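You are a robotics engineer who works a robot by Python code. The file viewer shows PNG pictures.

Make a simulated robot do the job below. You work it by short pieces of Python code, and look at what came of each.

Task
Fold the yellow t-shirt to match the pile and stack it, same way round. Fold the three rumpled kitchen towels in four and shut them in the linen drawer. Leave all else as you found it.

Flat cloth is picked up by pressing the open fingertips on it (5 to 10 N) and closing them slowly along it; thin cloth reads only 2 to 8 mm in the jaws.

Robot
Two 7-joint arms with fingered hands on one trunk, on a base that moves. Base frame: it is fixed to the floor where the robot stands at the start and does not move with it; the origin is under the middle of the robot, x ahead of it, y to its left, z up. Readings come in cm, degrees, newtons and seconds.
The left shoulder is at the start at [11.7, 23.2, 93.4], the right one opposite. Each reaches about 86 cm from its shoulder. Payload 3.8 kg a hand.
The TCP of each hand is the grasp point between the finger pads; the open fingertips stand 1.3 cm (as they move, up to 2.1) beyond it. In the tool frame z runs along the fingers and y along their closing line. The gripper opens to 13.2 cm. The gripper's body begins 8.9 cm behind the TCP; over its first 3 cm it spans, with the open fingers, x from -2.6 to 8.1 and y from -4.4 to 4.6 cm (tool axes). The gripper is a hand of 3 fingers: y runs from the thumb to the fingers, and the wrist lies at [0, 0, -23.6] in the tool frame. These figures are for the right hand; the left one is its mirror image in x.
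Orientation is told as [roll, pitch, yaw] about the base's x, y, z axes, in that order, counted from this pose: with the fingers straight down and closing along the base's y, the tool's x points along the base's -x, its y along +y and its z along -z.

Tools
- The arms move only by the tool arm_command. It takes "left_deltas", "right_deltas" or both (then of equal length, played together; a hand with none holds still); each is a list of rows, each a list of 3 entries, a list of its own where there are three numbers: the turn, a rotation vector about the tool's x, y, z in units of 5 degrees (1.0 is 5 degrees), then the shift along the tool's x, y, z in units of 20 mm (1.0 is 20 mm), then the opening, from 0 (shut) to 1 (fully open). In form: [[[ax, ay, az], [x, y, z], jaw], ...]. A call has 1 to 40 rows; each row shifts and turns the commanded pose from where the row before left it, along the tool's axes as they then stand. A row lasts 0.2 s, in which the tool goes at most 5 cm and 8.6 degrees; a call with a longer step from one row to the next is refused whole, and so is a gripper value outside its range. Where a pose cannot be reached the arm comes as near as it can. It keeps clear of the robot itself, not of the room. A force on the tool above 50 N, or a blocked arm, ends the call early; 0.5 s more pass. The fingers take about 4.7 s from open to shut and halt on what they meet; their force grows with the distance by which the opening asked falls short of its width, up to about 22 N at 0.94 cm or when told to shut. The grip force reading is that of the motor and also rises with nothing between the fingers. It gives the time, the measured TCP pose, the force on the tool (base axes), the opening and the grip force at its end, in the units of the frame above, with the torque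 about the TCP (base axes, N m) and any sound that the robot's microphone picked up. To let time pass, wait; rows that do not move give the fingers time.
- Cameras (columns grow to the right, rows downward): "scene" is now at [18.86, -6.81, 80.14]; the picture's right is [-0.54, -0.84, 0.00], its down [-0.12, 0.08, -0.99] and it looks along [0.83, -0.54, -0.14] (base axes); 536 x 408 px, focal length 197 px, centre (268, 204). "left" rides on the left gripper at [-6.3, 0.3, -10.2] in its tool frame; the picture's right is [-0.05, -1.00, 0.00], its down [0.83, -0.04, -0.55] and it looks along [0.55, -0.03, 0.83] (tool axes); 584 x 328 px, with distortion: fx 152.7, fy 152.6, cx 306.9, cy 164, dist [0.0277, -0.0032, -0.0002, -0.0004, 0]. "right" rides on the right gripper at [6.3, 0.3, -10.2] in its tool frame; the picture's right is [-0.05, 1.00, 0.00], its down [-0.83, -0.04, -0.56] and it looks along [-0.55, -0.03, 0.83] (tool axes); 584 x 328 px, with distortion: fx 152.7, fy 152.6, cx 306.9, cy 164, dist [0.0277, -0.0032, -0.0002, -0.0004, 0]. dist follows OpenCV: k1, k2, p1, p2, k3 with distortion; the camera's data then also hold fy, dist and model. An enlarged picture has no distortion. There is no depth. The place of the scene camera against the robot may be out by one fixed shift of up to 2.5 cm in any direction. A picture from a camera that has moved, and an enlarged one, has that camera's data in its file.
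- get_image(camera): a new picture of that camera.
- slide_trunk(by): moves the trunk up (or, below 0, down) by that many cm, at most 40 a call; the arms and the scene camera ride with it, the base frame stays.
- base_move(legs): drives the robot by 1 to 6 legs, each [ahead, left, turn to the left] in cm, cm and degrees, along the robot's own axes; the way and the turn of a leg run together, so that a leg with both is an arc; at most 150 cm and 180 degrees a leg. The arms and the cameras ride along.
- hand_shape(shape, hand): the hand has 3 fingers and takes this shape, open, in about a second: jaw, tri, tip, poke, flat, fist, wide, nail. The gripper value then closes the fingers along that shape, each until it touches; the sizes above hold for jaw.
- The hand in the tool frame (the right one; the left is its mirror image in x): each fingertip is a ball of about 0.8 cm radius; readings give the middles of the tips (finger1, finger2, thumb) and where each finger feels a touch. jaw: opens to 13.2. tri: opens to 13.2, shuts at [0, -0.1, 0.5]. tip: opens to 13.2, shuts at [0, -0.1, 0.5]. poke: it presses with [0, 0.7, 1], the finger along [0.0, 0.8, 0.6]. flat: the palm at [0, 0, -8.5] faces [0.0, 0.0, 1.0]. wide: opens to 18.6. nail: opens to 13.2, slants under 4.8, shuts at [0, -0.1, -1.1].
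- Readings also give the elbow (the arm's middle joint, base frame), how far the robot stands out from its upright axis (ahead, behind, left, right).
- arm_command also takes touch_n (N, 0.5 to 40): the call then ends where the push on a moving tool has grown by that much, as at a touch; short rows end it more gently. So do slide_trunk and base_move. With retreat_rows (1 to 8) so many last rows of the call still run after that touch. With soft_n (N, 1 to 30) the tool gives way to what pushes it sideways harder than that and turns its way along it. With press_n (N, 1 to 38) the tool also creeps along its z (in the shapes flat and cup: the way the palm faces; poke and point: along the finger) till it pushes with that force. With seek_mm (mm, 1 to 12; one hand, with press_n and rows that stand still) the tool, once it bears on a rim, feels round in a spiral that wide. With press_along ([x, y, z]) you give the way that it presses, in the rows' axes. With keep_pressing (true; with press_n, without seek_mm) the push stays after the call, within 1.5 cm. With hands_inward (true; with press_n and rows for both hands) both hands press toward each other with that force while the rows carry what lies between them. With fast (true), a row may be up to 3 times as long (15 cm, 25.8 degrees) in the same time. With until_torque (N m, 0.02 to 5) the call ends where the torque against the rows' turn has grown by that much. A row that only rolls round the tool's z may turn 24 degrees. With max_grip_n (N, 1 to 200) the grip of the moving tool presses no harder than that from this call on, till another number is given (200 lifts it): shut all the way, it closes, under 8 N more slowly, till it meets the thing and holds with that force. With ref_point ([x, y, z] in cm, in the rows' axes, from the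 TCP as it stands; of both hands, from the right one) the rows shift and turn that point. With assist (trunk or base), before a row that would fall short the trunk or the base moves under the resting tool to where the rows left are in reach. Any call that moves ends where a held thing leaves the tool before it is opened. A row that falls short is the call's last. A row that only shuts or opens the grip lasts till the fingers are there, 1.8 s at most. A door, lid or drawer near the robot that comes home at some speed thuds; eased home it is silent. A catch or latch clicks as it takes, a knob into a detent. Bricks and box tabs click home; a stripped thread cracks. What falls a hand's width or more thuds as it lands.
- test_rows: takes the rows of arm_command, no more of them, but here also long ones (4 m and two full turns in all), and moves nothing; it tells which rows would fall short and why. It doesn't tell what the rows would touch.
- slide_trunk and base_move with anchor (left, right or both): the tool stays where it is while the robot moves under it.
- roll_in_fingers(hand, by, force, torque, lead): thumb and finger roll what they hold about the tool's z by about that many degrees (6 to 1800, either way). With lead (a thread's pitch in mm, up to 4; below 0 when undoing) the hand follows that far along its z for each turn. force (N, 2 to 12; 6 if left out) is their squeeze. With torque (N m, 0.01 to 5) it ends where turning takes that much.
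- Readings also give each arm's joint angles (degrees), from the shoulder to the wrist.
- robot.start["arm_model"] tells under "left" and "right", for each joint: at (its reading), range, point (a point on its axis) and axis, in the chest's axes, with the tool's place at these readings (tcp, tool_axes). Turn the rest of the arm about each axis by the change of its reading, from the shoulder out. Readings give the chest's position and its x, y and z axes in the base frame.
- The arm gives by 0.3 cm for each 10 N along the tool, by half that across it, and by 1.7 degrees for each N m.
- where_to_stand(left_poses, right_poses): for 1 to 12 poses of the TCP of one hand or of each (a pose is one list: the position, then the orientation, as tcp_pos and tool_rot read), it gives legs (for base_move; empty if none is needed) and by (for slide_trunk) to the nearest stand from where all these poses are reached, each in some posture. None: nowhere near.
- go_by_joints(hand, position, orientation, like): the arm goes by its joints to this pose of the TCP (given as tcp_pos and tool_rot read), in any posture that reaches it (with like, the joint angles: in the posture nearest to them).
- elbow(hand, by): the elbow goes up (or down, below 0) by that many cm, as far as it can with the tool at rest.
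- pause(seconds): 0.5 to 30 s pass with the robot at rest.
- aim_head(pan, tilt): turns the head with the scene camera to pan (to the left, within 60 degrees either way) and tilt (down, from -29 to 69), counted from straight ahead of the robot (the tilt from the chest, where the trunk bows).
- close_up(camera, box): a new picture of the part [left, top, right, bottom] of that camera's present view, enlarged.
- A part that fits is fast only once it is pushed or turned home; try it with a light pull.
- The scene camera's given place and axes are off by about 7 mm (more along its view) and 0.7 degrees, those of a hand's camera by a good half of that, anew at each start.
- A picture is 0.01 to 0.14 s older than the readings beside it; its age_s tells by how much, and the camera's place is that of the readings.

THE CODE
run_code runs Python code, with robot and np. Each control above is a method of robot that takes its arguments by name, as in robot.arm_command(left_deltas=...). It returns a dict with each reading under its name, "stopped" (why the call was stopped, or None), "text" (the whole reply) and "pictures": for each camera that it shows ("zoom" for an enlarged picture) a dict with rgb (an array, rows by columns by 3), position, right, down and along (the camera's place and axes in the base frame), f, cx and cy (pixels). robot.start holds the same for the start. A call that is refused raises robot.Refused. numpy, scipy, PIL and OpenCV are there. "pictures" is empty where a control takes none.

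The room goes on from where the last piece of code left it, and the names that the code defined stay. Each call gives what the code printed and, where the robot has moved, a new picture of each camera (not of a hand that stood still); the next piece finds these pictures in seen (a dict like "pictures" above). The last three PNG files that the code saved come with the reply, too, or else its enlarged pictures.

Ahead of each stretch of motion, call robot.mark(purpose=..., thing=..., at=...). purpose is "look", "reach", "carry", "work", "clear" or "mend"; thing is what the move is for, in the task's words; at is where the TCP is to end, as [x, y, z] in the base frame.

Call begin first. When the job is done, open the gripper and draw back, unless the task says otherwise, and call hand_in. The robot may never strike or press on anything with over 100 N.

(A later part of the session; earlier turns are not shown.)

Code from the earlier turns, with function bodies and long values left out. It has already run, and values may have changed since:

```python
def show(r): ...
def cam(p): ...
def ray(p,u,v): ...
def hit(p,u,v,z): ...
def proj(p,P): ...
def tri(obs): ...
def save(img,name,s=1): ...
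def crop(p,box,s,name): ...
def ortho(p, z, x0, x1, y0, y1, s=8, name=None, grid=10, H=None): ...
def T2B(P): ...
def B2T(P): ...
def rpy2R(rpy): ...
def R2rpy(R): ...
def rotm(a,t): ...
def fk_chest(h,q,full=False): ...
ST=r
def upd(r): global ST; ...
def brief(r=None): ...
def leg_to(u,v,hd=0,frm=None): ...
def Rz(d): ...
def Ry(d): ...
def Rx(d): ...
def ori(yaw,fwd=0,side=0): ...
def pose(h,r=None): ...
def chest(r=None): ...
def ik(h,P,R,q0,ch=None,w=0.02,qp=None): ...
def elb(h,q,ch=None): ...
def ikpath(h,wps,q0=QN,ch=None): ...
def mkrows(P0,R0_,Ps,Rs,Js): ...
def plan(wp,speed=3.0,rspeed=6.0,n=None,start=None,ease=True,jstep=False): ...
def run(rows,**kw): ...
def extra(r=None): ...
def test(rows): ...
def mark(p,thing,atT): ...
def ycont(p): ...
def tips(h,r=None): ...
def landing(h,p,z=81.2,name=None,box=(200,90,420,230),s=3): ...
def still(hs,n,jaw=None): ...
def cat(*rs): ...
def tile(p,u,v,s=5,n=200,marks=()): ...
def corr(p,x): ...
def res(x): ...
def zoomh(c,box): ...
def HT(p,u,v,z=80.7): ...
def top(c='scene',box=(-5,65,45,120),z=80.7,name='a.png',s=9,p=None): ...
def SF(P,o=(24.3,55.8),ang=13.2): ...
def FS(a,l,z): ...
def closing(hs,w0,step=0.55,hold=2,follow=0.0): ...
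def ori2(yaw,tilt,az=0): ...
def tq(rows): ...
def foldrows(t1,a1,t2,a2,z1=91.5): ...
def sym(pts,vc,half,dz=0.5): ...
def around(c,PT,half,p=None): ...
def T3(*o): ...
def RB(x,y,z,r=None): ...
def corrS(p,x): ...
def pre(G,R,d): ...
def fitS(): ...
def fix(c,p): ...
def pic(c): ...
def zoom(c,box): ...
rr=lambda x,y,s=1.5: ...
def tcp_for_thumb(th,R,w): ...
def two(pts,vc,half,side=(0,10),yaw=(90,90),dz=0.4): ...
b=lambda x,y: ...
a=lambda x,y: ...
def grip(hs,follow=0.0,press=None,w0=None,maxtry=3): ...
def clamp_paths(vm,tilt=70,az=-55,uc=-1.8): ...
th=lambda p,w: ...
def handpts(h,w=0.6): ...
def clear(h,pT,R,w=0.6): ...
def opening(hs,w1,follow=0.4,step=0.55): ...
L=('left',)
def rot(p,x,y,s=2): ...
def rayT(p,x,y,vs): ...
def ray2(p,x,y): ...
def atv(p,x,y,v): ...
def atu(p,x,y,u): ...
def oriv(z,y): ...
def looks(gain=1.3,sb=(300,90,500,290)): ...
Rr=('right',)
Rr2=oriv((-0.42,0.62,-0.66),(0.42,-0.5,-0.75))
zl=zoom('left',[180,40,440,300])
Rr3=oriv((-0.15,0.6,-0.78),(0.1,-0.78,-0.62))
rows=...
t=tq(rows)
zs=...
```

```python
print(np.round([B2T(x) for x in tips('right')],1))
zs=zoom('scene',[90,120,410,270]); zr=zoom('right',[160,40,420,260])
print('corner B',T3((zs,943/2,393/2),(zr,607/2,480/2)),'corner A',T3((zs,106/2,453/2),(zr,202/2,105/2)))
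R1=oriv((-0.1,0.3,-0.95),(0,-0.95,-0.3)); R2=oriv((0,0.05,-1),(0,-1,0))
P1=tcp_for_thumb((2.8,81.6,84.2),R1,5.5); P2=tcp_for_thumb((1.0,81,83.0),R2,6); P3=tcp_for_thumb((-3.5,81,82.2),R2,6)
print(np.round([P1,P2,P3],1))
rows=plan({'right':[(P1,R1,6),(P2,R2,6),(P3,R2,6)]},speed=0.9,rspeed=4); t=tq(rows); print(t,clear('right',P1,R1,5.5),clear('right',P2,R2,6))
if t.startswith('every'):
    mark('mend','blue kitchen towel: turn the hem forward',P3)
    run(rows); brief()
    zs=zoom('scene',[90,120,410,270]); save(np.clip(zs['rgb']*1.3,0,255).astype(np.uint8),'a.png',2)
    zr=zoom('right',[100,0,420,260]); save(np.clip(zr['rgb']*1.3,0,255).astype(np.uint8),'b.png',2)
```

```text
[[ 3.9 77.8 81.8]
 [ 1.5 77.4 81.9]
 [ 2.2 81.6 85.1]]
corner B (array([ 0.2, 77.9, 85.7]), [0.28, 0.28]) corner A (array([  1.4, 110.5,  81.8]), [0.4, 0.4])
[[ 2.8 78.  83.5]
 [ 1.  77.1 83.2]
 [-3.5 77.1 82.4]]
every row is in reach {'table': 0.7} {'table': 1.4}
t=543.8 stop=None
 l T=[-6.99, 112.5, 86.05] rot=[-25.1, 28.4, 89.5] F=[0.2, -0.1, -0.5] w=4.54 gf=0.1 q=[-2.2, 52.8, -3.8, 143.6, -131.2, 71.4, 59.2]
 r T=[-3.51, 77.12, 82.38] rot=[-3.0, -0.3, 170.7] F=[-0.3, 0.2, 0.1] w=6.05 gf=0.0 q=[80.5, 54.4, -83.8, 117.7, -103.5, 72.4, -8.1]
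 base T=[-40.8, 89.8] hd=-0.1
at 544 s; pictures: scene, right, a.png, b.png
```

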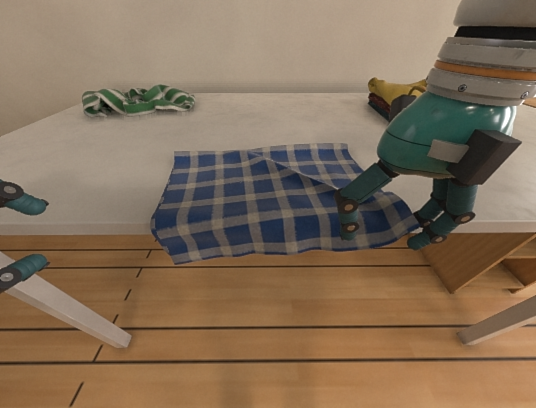

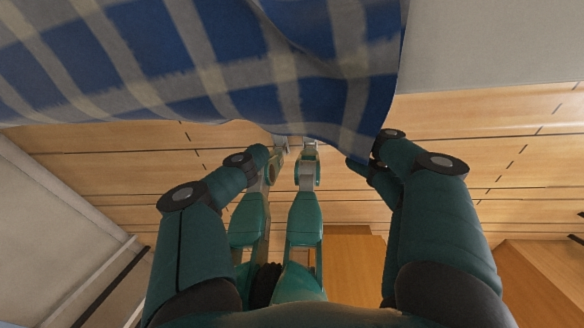

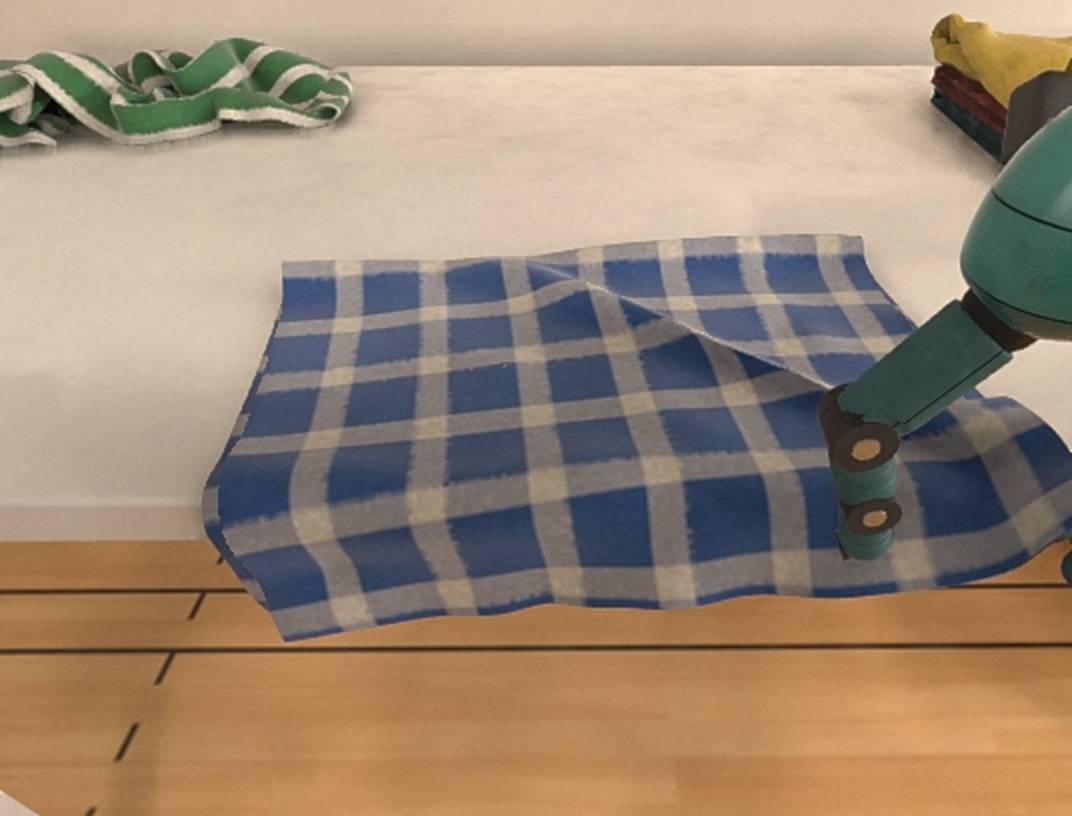

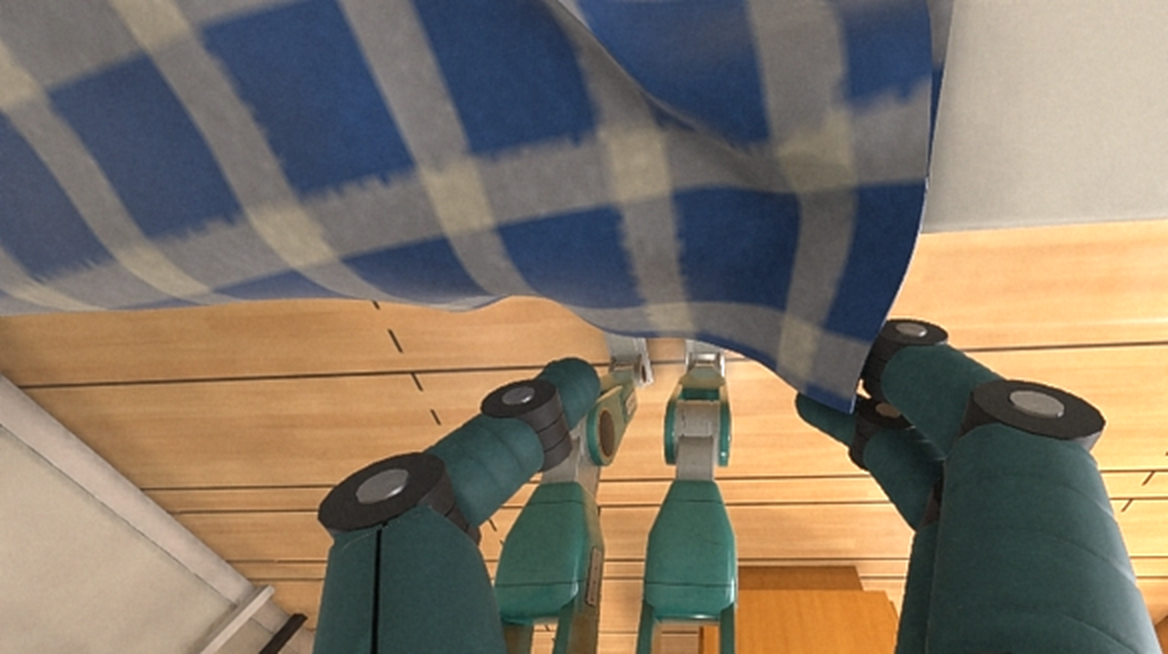

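```python
WR=[((-5.5,74.5,82.0),ori(180,0,6),6),((-6,74,87),ori(180,2,4),5),((3,80,94),ori(180,6),4.6)]
rows=plan({'right':WR},speed=1.6,rspeed=5); t=tq(rows); print(t)
mark('clear','blue kitchen towel',WR[-1][0])
run(rows); brief()
ps=pic('scene'); pr=pic('right')
ortho(ps,80.9,-10,35,62,118,s=16,name='a.png',H=T2B,grid=5)
ortho(pr,80.9,-10,35,62,118,s=16,name='b.png',H=T2B,grid=5)
zs=zoom('scene',[120,120,440,290]); save(np.clip(zs['rgb']*1.3,0,255).astype(np.uint8),'c.png',2)
```

```text
every row is in reach
t=548.3 stop=None
 l T=[-6.98, 112.5, 86.05] rot=[-25.1, 28.4, 89.5] F=[0.2, -0.2, -0.5] w=4.54 gf=0.1 q=[-2.1, 52.9, -3.7, 143.7, -131.2, 71.4, 59.3]
 r T=[2.92, 80.06, 94.1] rot=[0.0, 5.8, 170.6] F=[-0.3, 0.2, 0.1] w=4.64 gf=0.0 q=[94.5, 51.4, -77.4, 111.1, -93.7, 82.8, -9.8]
 base T=[-40.8, 89.8] hd=-0.1
at 548 s; pictures: scene, right, a.png, b.png, c.png
```

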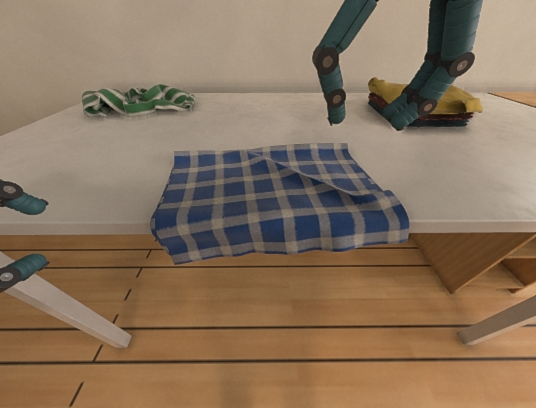

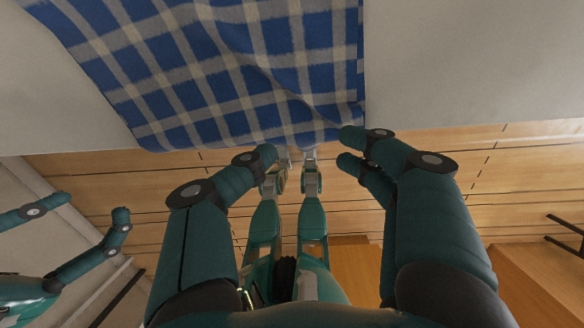

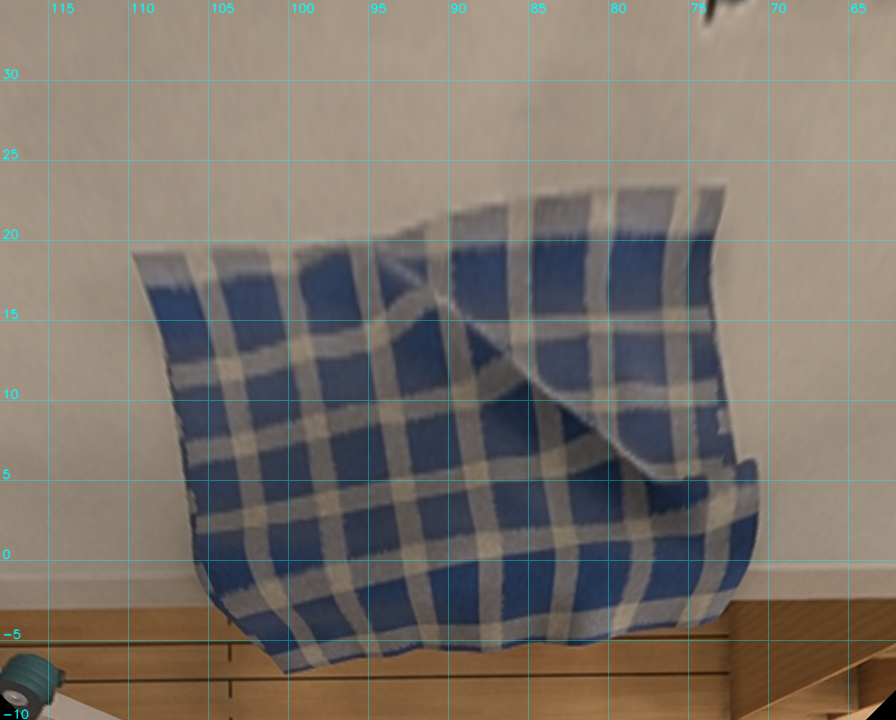

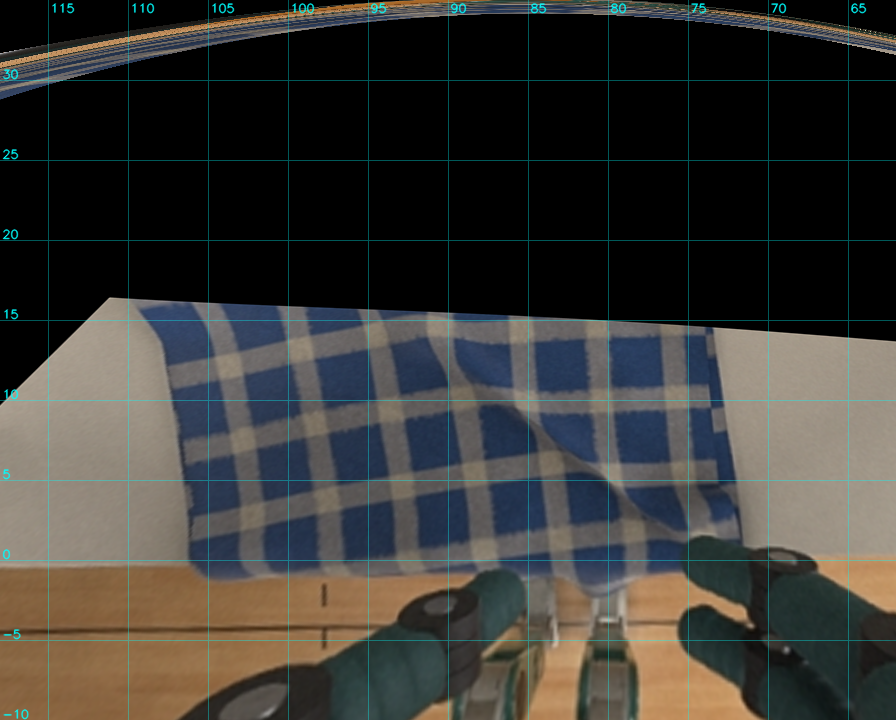

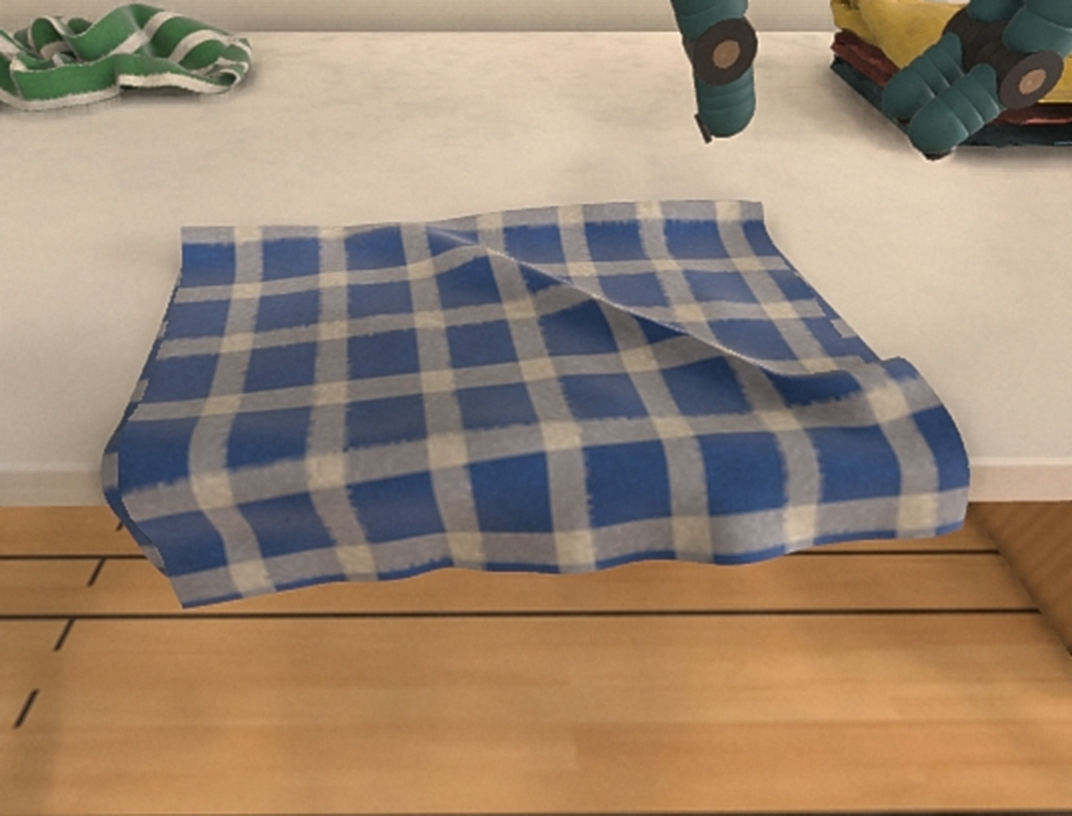

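```python
vm=88.6
WL=[((-4,107,89),ori2(200,32,-75),5),((-5,98,87.5),ori2(238,62,-78),5),((-9,92.5,83),ori2(265,70,-66),5)]
WR=[((9,85,93.5),ori(182,5),4.6),((14,89,91.5),ori(185,5),4.6),((17.3,90.9,87.5),ori(186.5,5),4.6)]
rows=plan({'left':WL,'right':WR},speed=2.5,rspeed=8); t=tq(rows); print(t)
for w in WL: print(clear('left',w[0],w[1],5))
ikpath('left',[w[:2] for w in WL],ST['left_joint angles'])
if t.startswith('every'):
    mark('reach','blue kitchen towel: middle of the crease',(17.3,90.9,82.3))
    run(rows); brief()
    pr=pic('right'); ortho(pr,81.2,5,28,78,104,s=32,name='a.png',H=T2B,grid=2)
    zl=zoom('left',[150,0,480,260]); save(np.clip(zl['rgb']*1.3,0,255).astype(np.uint8),'c.png',2)
    print(np.round([B2T(x) for x in tips('right')],1))
```

```text
every row is in reach
{}
{}
{}
l [ -4 107  89] q [  27.   60.  -17.  129. -101.   78.   87.] err 0.00 elbow [-27. 140. 101.]
l [-5.  98.  87.5] q [ 14.  48. -20. 123. -92.  52. 102.] err 0.00 elbow [-33. 137.  95.]
l [-9.  92.5 83. ] q [  -5.   24.  -19.  126. -113.   49.  123.] err 0.00 elbow [-45. 126.  88.]
t=552.1 stop=None
 l T=[-9.03, 92.53, 82.9] rot=[69.9, 4.6, -167.0] F=[0.4, -0.1, -0.3] w=4.93 gf=0.1 q=[-8.0, 11.8, -11.3, 125.5, -115.0, 61.5, 115.9]
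 r T=[17.31, 90.89, 87.45] rot=[0.5, 5.3, 177.5] F=[-0.5, 0.4, 0.0] w=4.64 gf=0.1 q=[95.2, 18.1, -79.9, 52.5, -94.2, 78.1, -42.6]
 base T=[-40.8, 89.8] hd=-0.1
[[18.9 87.9 87.1]
 [16.5 87.6 87. ]
 [17.  94.1 86.9]]
at 552 s; pictures: scene, right, left, a.png, c.png
```

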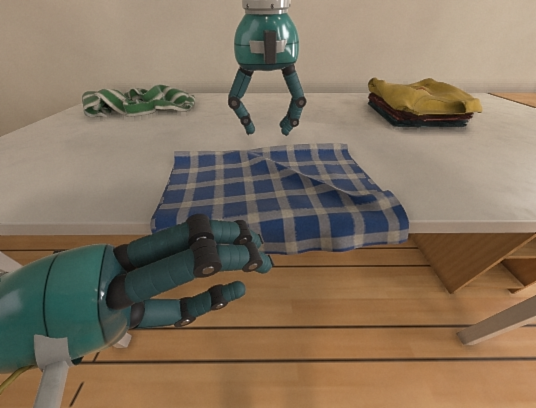

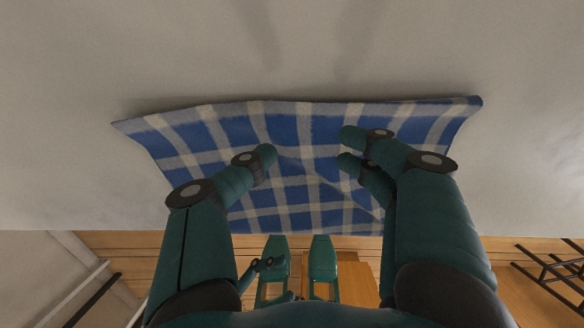

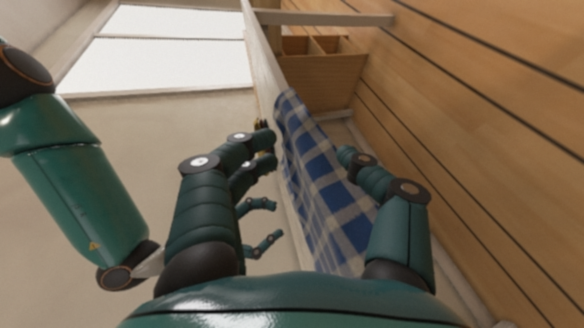

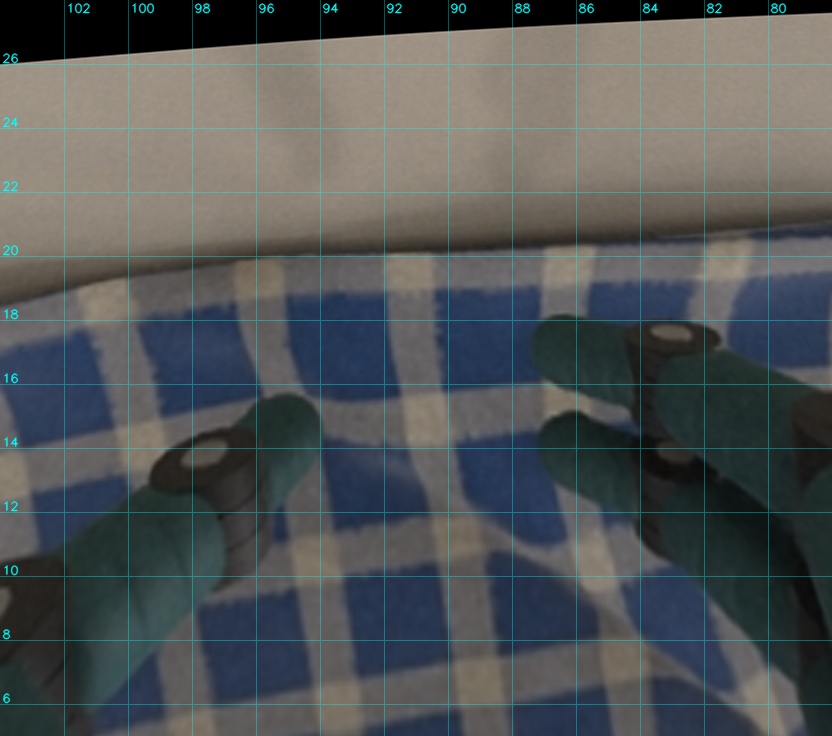

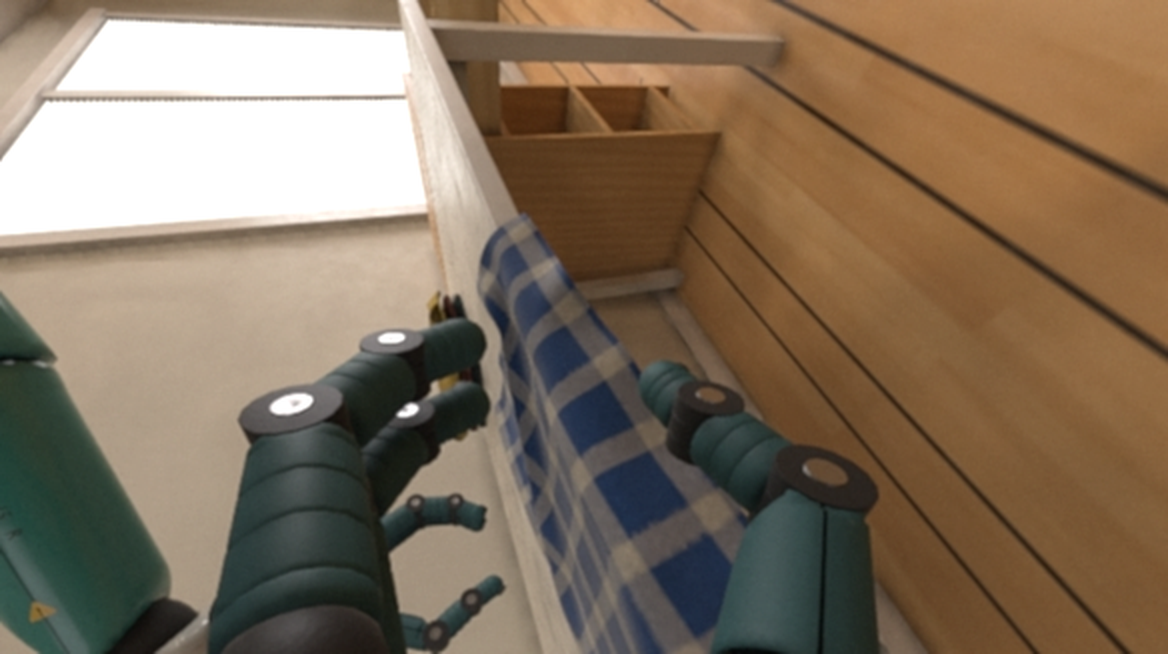

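```python
rows=plan({'right':[((18.1,91.8,82.7),ori(186,4),4.6)]},speed=1.4); print(tq(rows))
mark('reach','blue kitchen towel: middle of the crease',(18.1,91.8,82.0))
run(rows,touch_n=8); brief()
run(still(Rr,6),press_n=7); brief(); print(np.round([B2T(x) for x in tips('right')],2))
grip(Rr,press=7)
zr=zoom('right',[180,60,440,240]); save(np.clip(zr['rgb']*1.3,0,255).astype(np.uint8),'b.png',2)
zs=zoom('scene',[120,100,440,290]); save(np.clip(zs['rgb']*1.3,0,255).astype(np.uint8),'a.png',2)
```

```text
every row is in reach
t=554.5 stop=None
 l T=[-9.02, 92.53, 82.91] rot=[69.9, 4.7, -167.0] F=[0.5, 0.0, -0.3] w=4.93 gf=0.0 q=[-7.9, 11.8, -11.3, 125.5, -115.0, 61.5, 115.8]
 r T=[18.11, 91.66, 82.77] rot=[0.3, 4.3, 176.8] F=[-0.3, 0.4, 0.1] w=4.64 gf=0.1 q=[92.4, 10.5, -80.7, 38.6, -94.3, 74.9, -48.9]
 base T=[-40.8, 89.8] hd=-0.1
t=556.0 stop=None
 l T=[-9.08, 92.52, 82.87] rot=[69.9, 4.7, -167.0] F=[0.4, -0.2, -0.3] w=4.93 gf=0.1 q=[-8.0, 11.8, -11.3, 125.5, -115.0, 61.5, 115.8]
 r T=[18.2, 91.73, 82.12] rot=[0.4, 3.8, 176.8] F=[-0.6, 0.1, 7.3] w=4.72 gf=0.1 q=[92.1, 8.6, -80.6, 34.8, -93.9, 74.8, -51.0]
 base T=[-40.8, 89.8] hd=-0.1
[[19.77 88.75 81.74]
 [17.36 88.47 81.65]
 [17.92 94.98 81.61]]
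t=559.1 stop=None
 l T=[-9.07, 92.53, 82.89] rot=[69.9, 4.7, -167.0] F=[0.5, -0.1, -0.4] w=4.93 gf=0.1 q=[-7.9, 11.8, -11.3, 125.5, -115.0, 61.5, 115.8]
 r T=[18.18, 91.79, 82.0] rot=[0.3, 3.7, 176.8] F=[-0.6, -0.1, 6.6] w=1.15 gf=21.8 q=[92.0, 8.3, -80.6, 34.4, -93.9, 74.7, -51.2]
 base T=[-40.8, 89.8] hd=-0.1
at 559 s; pictures: scene, right, b.png, a.png
```

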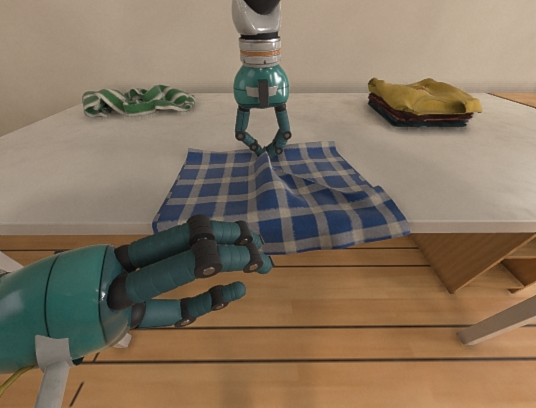

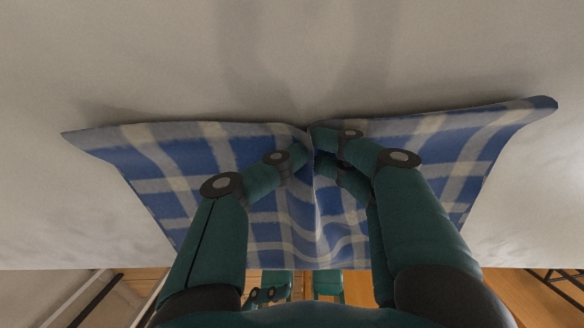

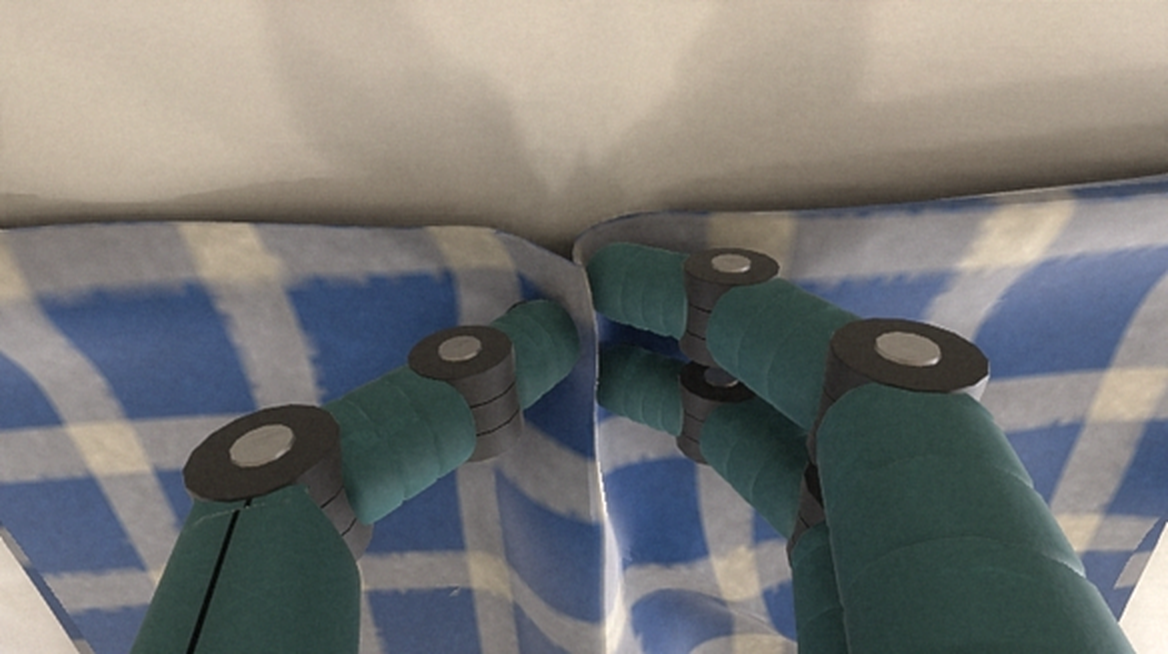

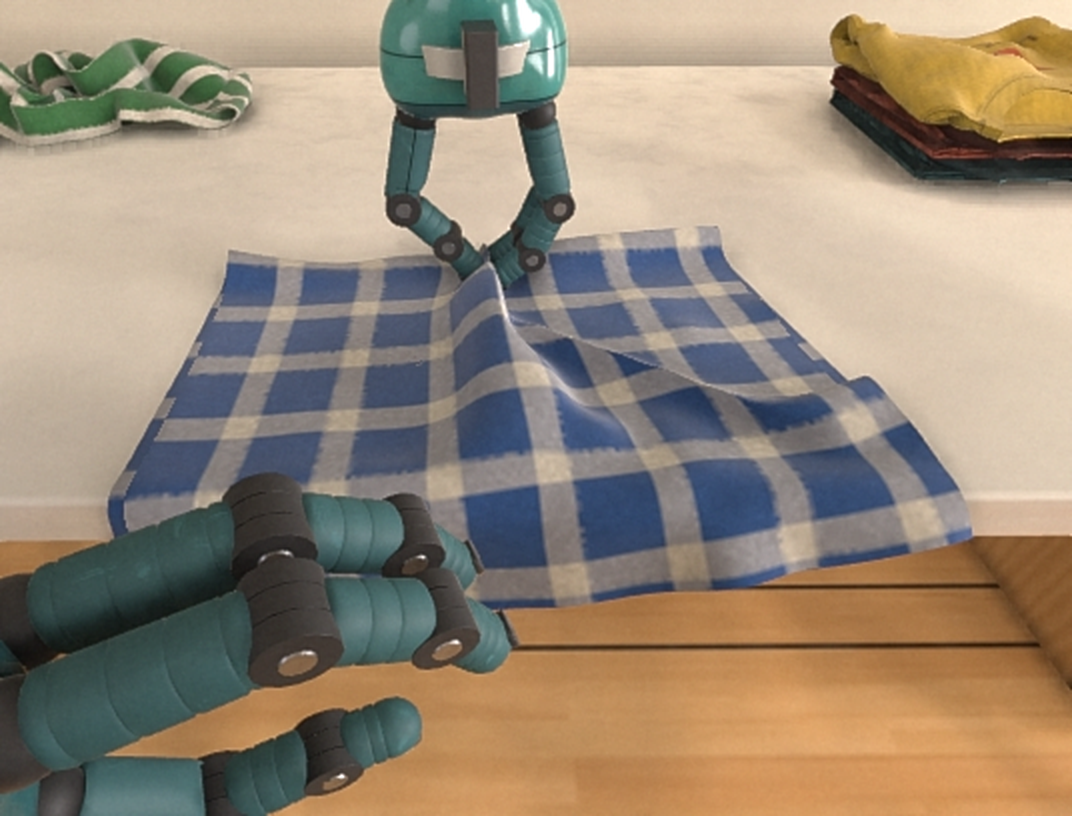

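```python
Rc=ori2(-90,68,-58)
Pl=tcp_for_thumb((-5.5,89.6,75.2),Rc,5)
rows=plan({'right':[((20.7,92.0,83.0),ori(185,12))],'left':[(Pl,Rc,5)]},speed=1.0,rspeed=5); t=tq(rows); print(t,np.round(Pl,1),clear('left',Pl,Rc,5))
if t.startswith('every'):
    mark('reach','blue kitchen towel: middle of the open edge',Pl)
    run(rows); brief()
    zs=zoom('scene',[120,100,440,320]); save(np.clip(zs['rgb']*1.3,0,255).astype(np.uint8),'a.png',2)
    zl=zoom('left',[150,0,480,300]); save(np.clip(zl['rgb']*1.4,0,255).astype(np.uint8),'c.png',2)
    ortho(pic('scene'),80.9,-10,35,62,118,s=16,name='b.png',H=T2B,grid=5)
    print(np.round([B2T(x) for x in tips('left')],1))
```

```text
every row is in reach [-5.  88.9 78.5] {'table': 2.4}
t=561.5 stop=None
 l T=[-5.03, 88.9, 78.46] rot=[68.0, 0.2, -157.2] F=[0.2, 0.1, -0.3] w=4.93 gf=0.1 q=[-6.2, 1.8, -14.7, 116.0, -128.0, 54.4, 120.4]
 r T=[20.68, 91.9, 82.68] rot=[1.4, 12.3, 176.0] F=[-0.8, 0.4, -0.1] w=1.04 gf=22.0 q=[92.6, 11.0, -83.4, 41.2, -99.4, 68.7, -43.6]
 base T=[-40.8, 89.8] hd=-0.1
[[-5.2 86.8 81.3]
 [-3.1 88.  81.3]
 [-5.5 89.7 75.2]]
at 562 s; pictures: scene, right, left, a.png, c.png, b.png
```

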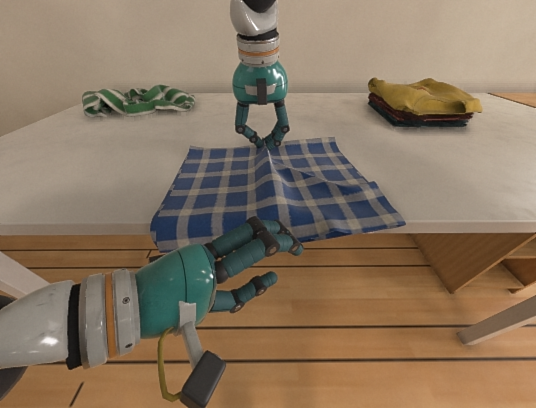

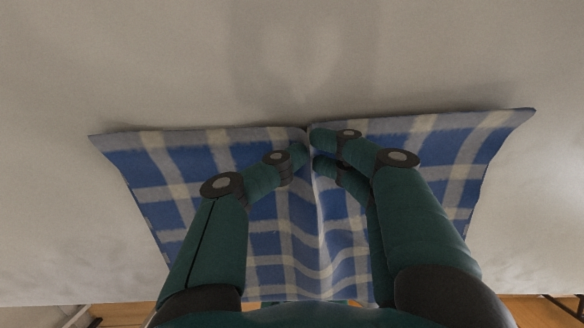

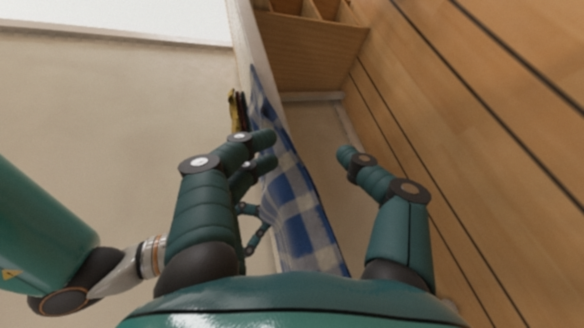

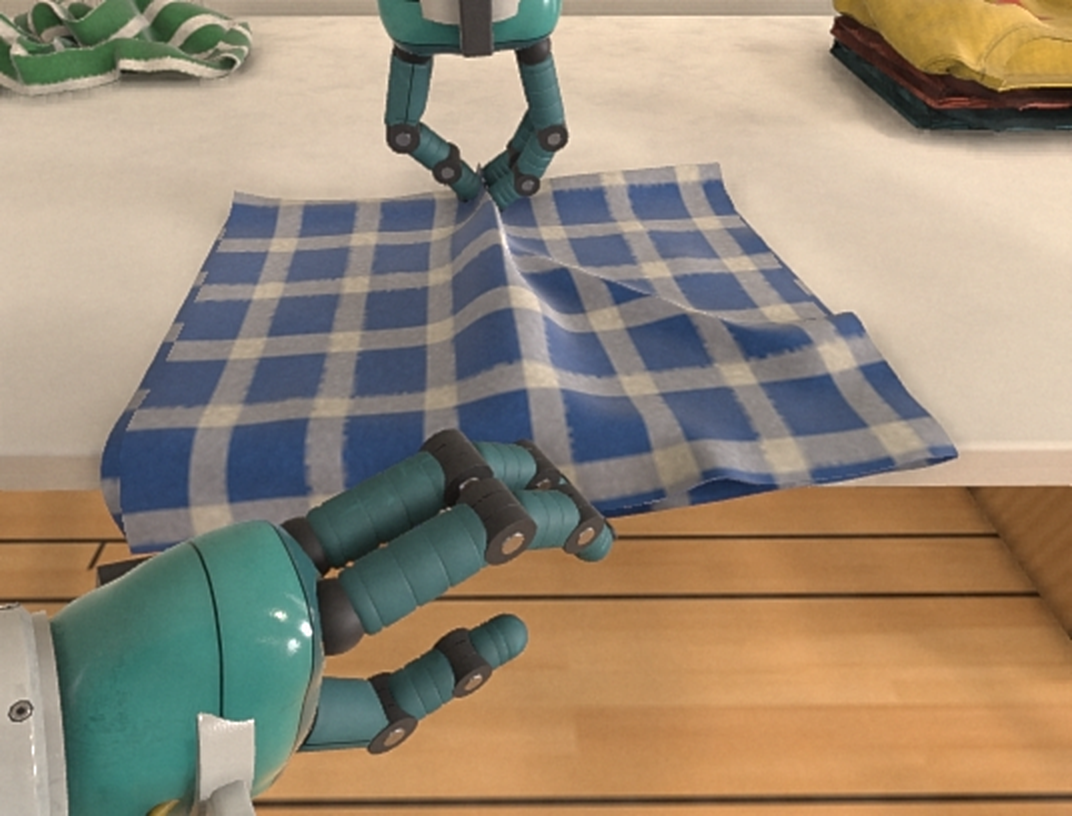

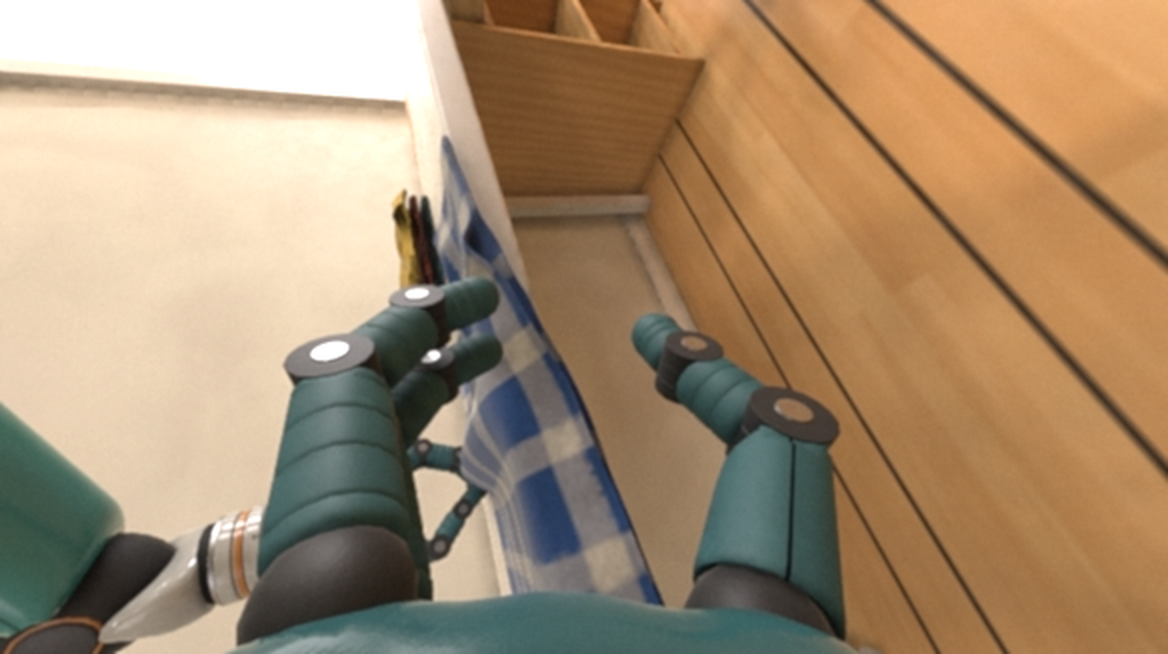

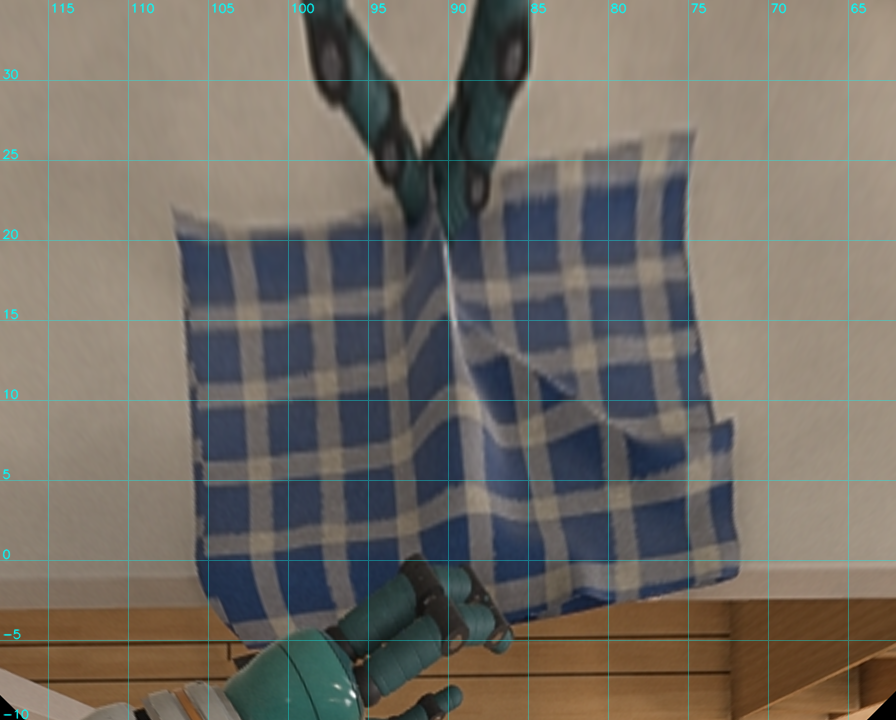

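```python
for xy in [(560,360),(597,440),(630,520),(660,600)]:
    print([atu(zl,xy[0]/2,xy[1]/2,u).tolist() for u in (-2,-2.6,-3.2)])
WL=[(tcp_for_thumb((-3.6,89.0,76.2),Rc,5.6),Rc,5.6),(tcp_for_thumb((-1.5,88.7,77.0),Rc,5.6),Rc,5.6),(tcp_for_thumb((-1.4,88.6,80.0),Rc,5.6),Rc,5.6),(tcp_for_thumb((-1.0,88.6,81.6),Rc,5.6),Rc,5.6)]
for w in WL: print(np.round(w[0],1),clear('left',w[0],w[1],5.6))
rows=plan({'left':WL},speed=1.0); print(tq(rows))
```

```text
[[-2.0, 88.8, 78.1], [-2.6, 89.0, 78.3], [-3.2, 89.2, 78.5]]
[[-2.0, 92.6, 77.5], [-2.6, 92.7, 77.7], [-3.2, 92.7, 78.0]]
[[-2.0, 95.9, 77.2], [-2.6, 95.8, 77.4], [-3.2, 95.7, 77.7]]
[[-2.0, 98.7, 77.0], [-2.6, 98.5, 77.3], [-3.2, 98.3, 77.6]]
[-3.1 88.2 79.7] {'table': 2.0}
[-1.  87.9 80.5] {'table': 0.7}
[-0.9 87.8 83.5] {'table': 0.5}
[-0.5 87.8 85.1] {'table': 0.8}
every row is in reach
at 562 s; pictures: scene
```

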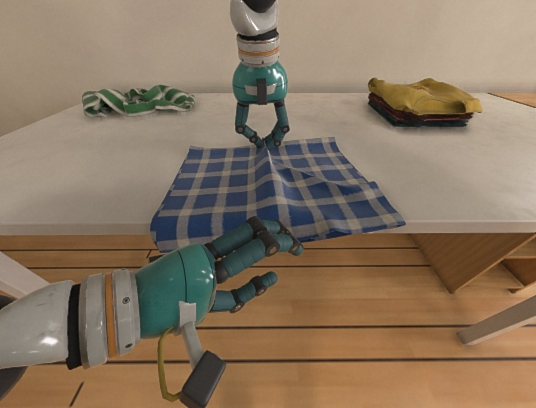

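```python
WL=[(tcp_for_thumb((-3.4,89.0,76.0),Rc,5.6),Rc,5.6),(tcp_for_thumb((-1.2,88.7,76.8),Rc,5.6),Rc,5.6),(tcp_for_thumb((-1.2,88.6,80.0),Rc,5.6),Rc,5.6),(tcp_for_thumb((-0.6,88.6,81.8),Rc,5.6),Rc,5.6)]
rows=plan({'left':WL},speed=1.0)
mark('reach','blue kitchen towel: middle of the open edge',WL[-1][0])
run(rows,touch_n=8); brief()
zs=zoom('scene',[170,120,370,270]); save(np.clip(zs['rgb']*1.3,0,255).astype(np.uint8),'a.png',2)
zl=zoom('left',[220,80,420,240]); save(np.clip(zl['rgb']*1.6,0,255).astype(np.uint8),'c.png',2)
print(np.round([B2T(x) for x in tips('left')],1))
```

```text
t=566.1 stop=None
 l T=[-0.07, 87.73, 85.34] rot=[67.8, -0.3, -157.2] F=[0.2, 0.2, -0.7] w=5.54 gf=0.0 q=[5.0, -1.5, -11.6, 119.7, -135.3, 64.8, 133.5]
 r T=[20.68, 91.89, 82.68] rot=[1.3, 12.2, 176.0] F=[-0.4, 0.4, -0.2] w=1.04 gf=21.7 q=[92.6, 11.0, -83.4, 41.1, -99.4, 68.7, -43.6]
 base T=[-40.8, 89.8] hd=-0.1
[[-0.1 85.6 88.4]
 [ 1.9 86.8 88.5]
 [-0.7 88.6 81.8]]
at 567 s; pictures: scene, left, a.png, c.png
```

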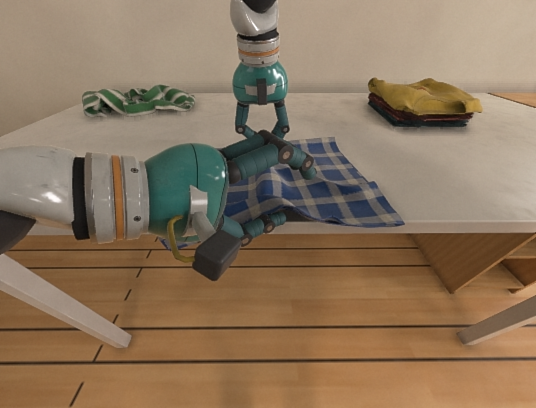

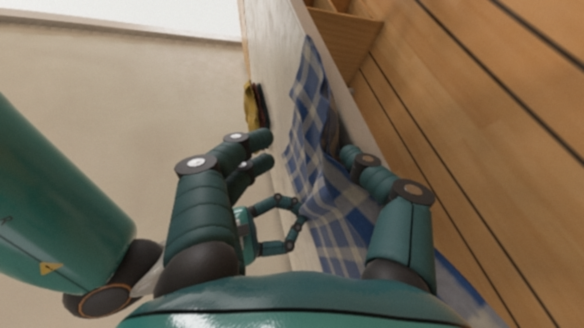

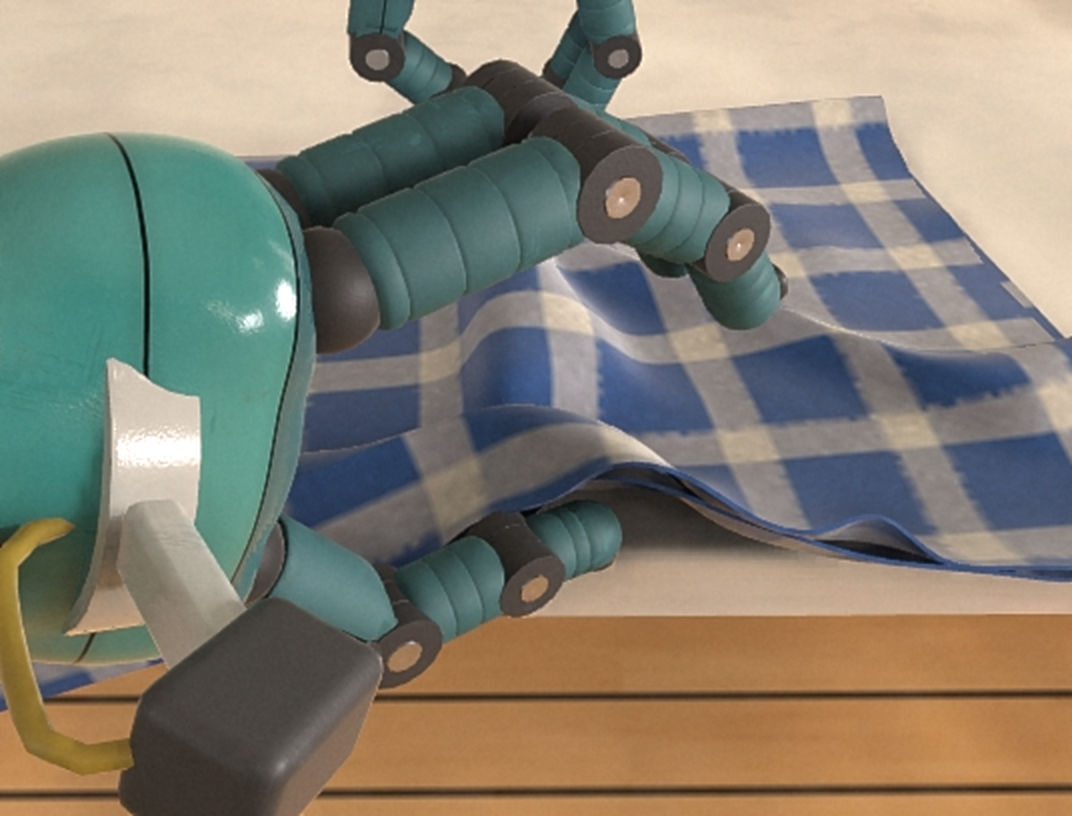

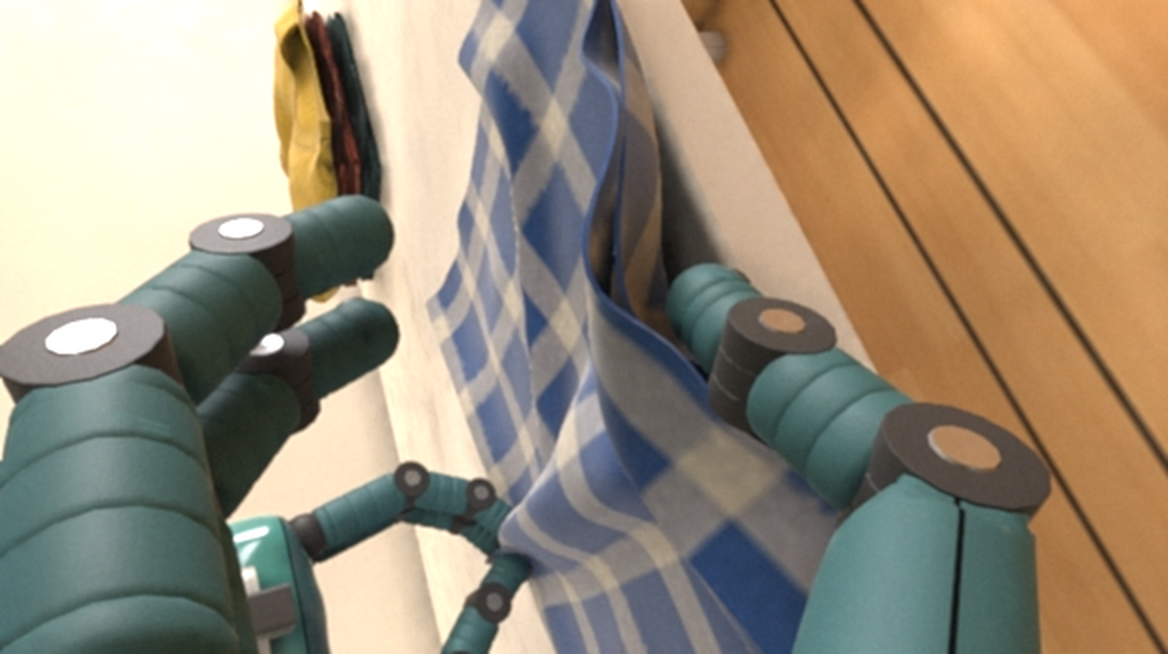

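```python
print('hem top',T3((zs,620/2,466/2),(zl,598/2,290/2)),T3((zs,660/2,470/2),(zl,588/2,235/2)))
print('hem left',T3((zs,500/2,515/2),(zl,735/2,410/2)))
print('inner',[HT(zl,662/2,230/2,z).round(1) for z in (80.5,81,81.5)],[HT(zs,680/2,500/2,z).round(1) for z in (80.5,81.5)])
R2=ori2(-90,64,-42)
P=tcp_for_thumb((1.6,88.2,81.7),R2,5.6); print(np.round(P,1),clear('left',P,R2,5.6))
rows=plan({'left':[(P,R2,5.6)]},speed=0.8,rspeed=4); print(tq(rows))
ikpath('left',[(P,R2)],ST['left_joint angles'])
```

```text
hem top (array([-1.1, 88. , 84.3]), [0.15, 0.15]) (array([-1.5, 87.1, 84.4]), [0.05, 0.05])
hem left (array([-0.4, 90.7, 81.9]), [0.12, 0.12])
inner [array([ 1.6, 85.4, 80.5]), array([ 1. , 85.8, 81. ]), array([ 0.3, 86.2, 81.5])] [array([ 1.5, 85.9, 80.5]), array([ 0.5, 86.1, 81.5])]
[ 2.5 87.4 85.2] {'table': -0.0}
every row is in reach
l [ 2.5 87.4 85.2] q [   3.   -7.  -18.  121. -160.   59.  150.] err 0.00 elbow [-40. 109.  85.]
at 567 s; pictures: scene
```

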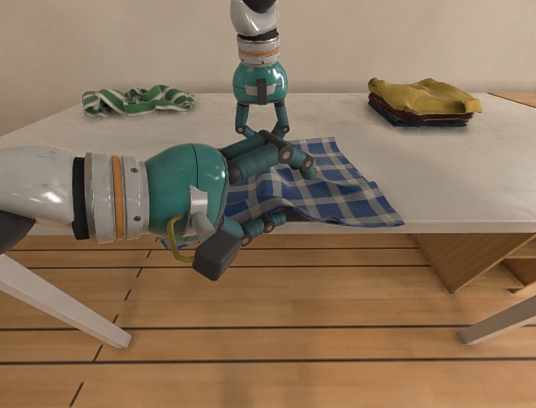

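```python
R2=ori2(-90,68,-46); R3=ori2(-90,72,-47)
WL=[(tcp_for_thumb((0.9,88.2,82.3),R2,5.2),R2,5.2),(tcp_for_thumb((1.3,88.8,83.6),R3,4.4),R3,4.4)]
for w in WL: print(clear('left',*w))
rows=plan({'left':WL},speed=0.7,rspeed=4); t=tq(rows); print(t)
mark('reach','blue kitchen towel: middle of the open edge',WL[-1][0])
run(rows,touch_n=8); brief()
zs=zoom('scene',[170,120,370,270]); save(np.clip(zs['rgb']*1.3,0,255).astype(np.uint8),'a.png',2)
zl=zoom('left',[220,80,420,240]); save(np.clip(zl['rgb']*1.6,0,255).astype(np.uint8),'c.png',2)
print(np.round([B2T(x) for x in tips('left')],1))
```

```text
{'table': 0.5}
{'table': 1.6}
every row is in reach
t=568.8 stop=None
 l T=[1.71, 88.4, 86.61] rot=[72.1, 0.4, -145.9] F=[0.0, -0.1, -0.7] w=4.32 gf=0.1 q=[1.7, -1.3, -16.1, 121.6, -144.4, 51.6, 141.7]
 r T=[20.67, 91.89, 82.67] rot=[1.3, 12.2, 176.0] F=[-0.2, 0.6, -0.2] w=1.04 gf=22.0 q=[92.5, 10.9, -83.4, 40.9, -99.3, 68.6, -43.8]
 base T=[-40.8, 89.8] hd=-0.1
[[ 1.8 86.6 89.2]
 [ 3.5 88.2 89.3]
 [ 1.4 88.8 83.6]]
at 569 s; pictures: scene, left, a.png, c.png
```

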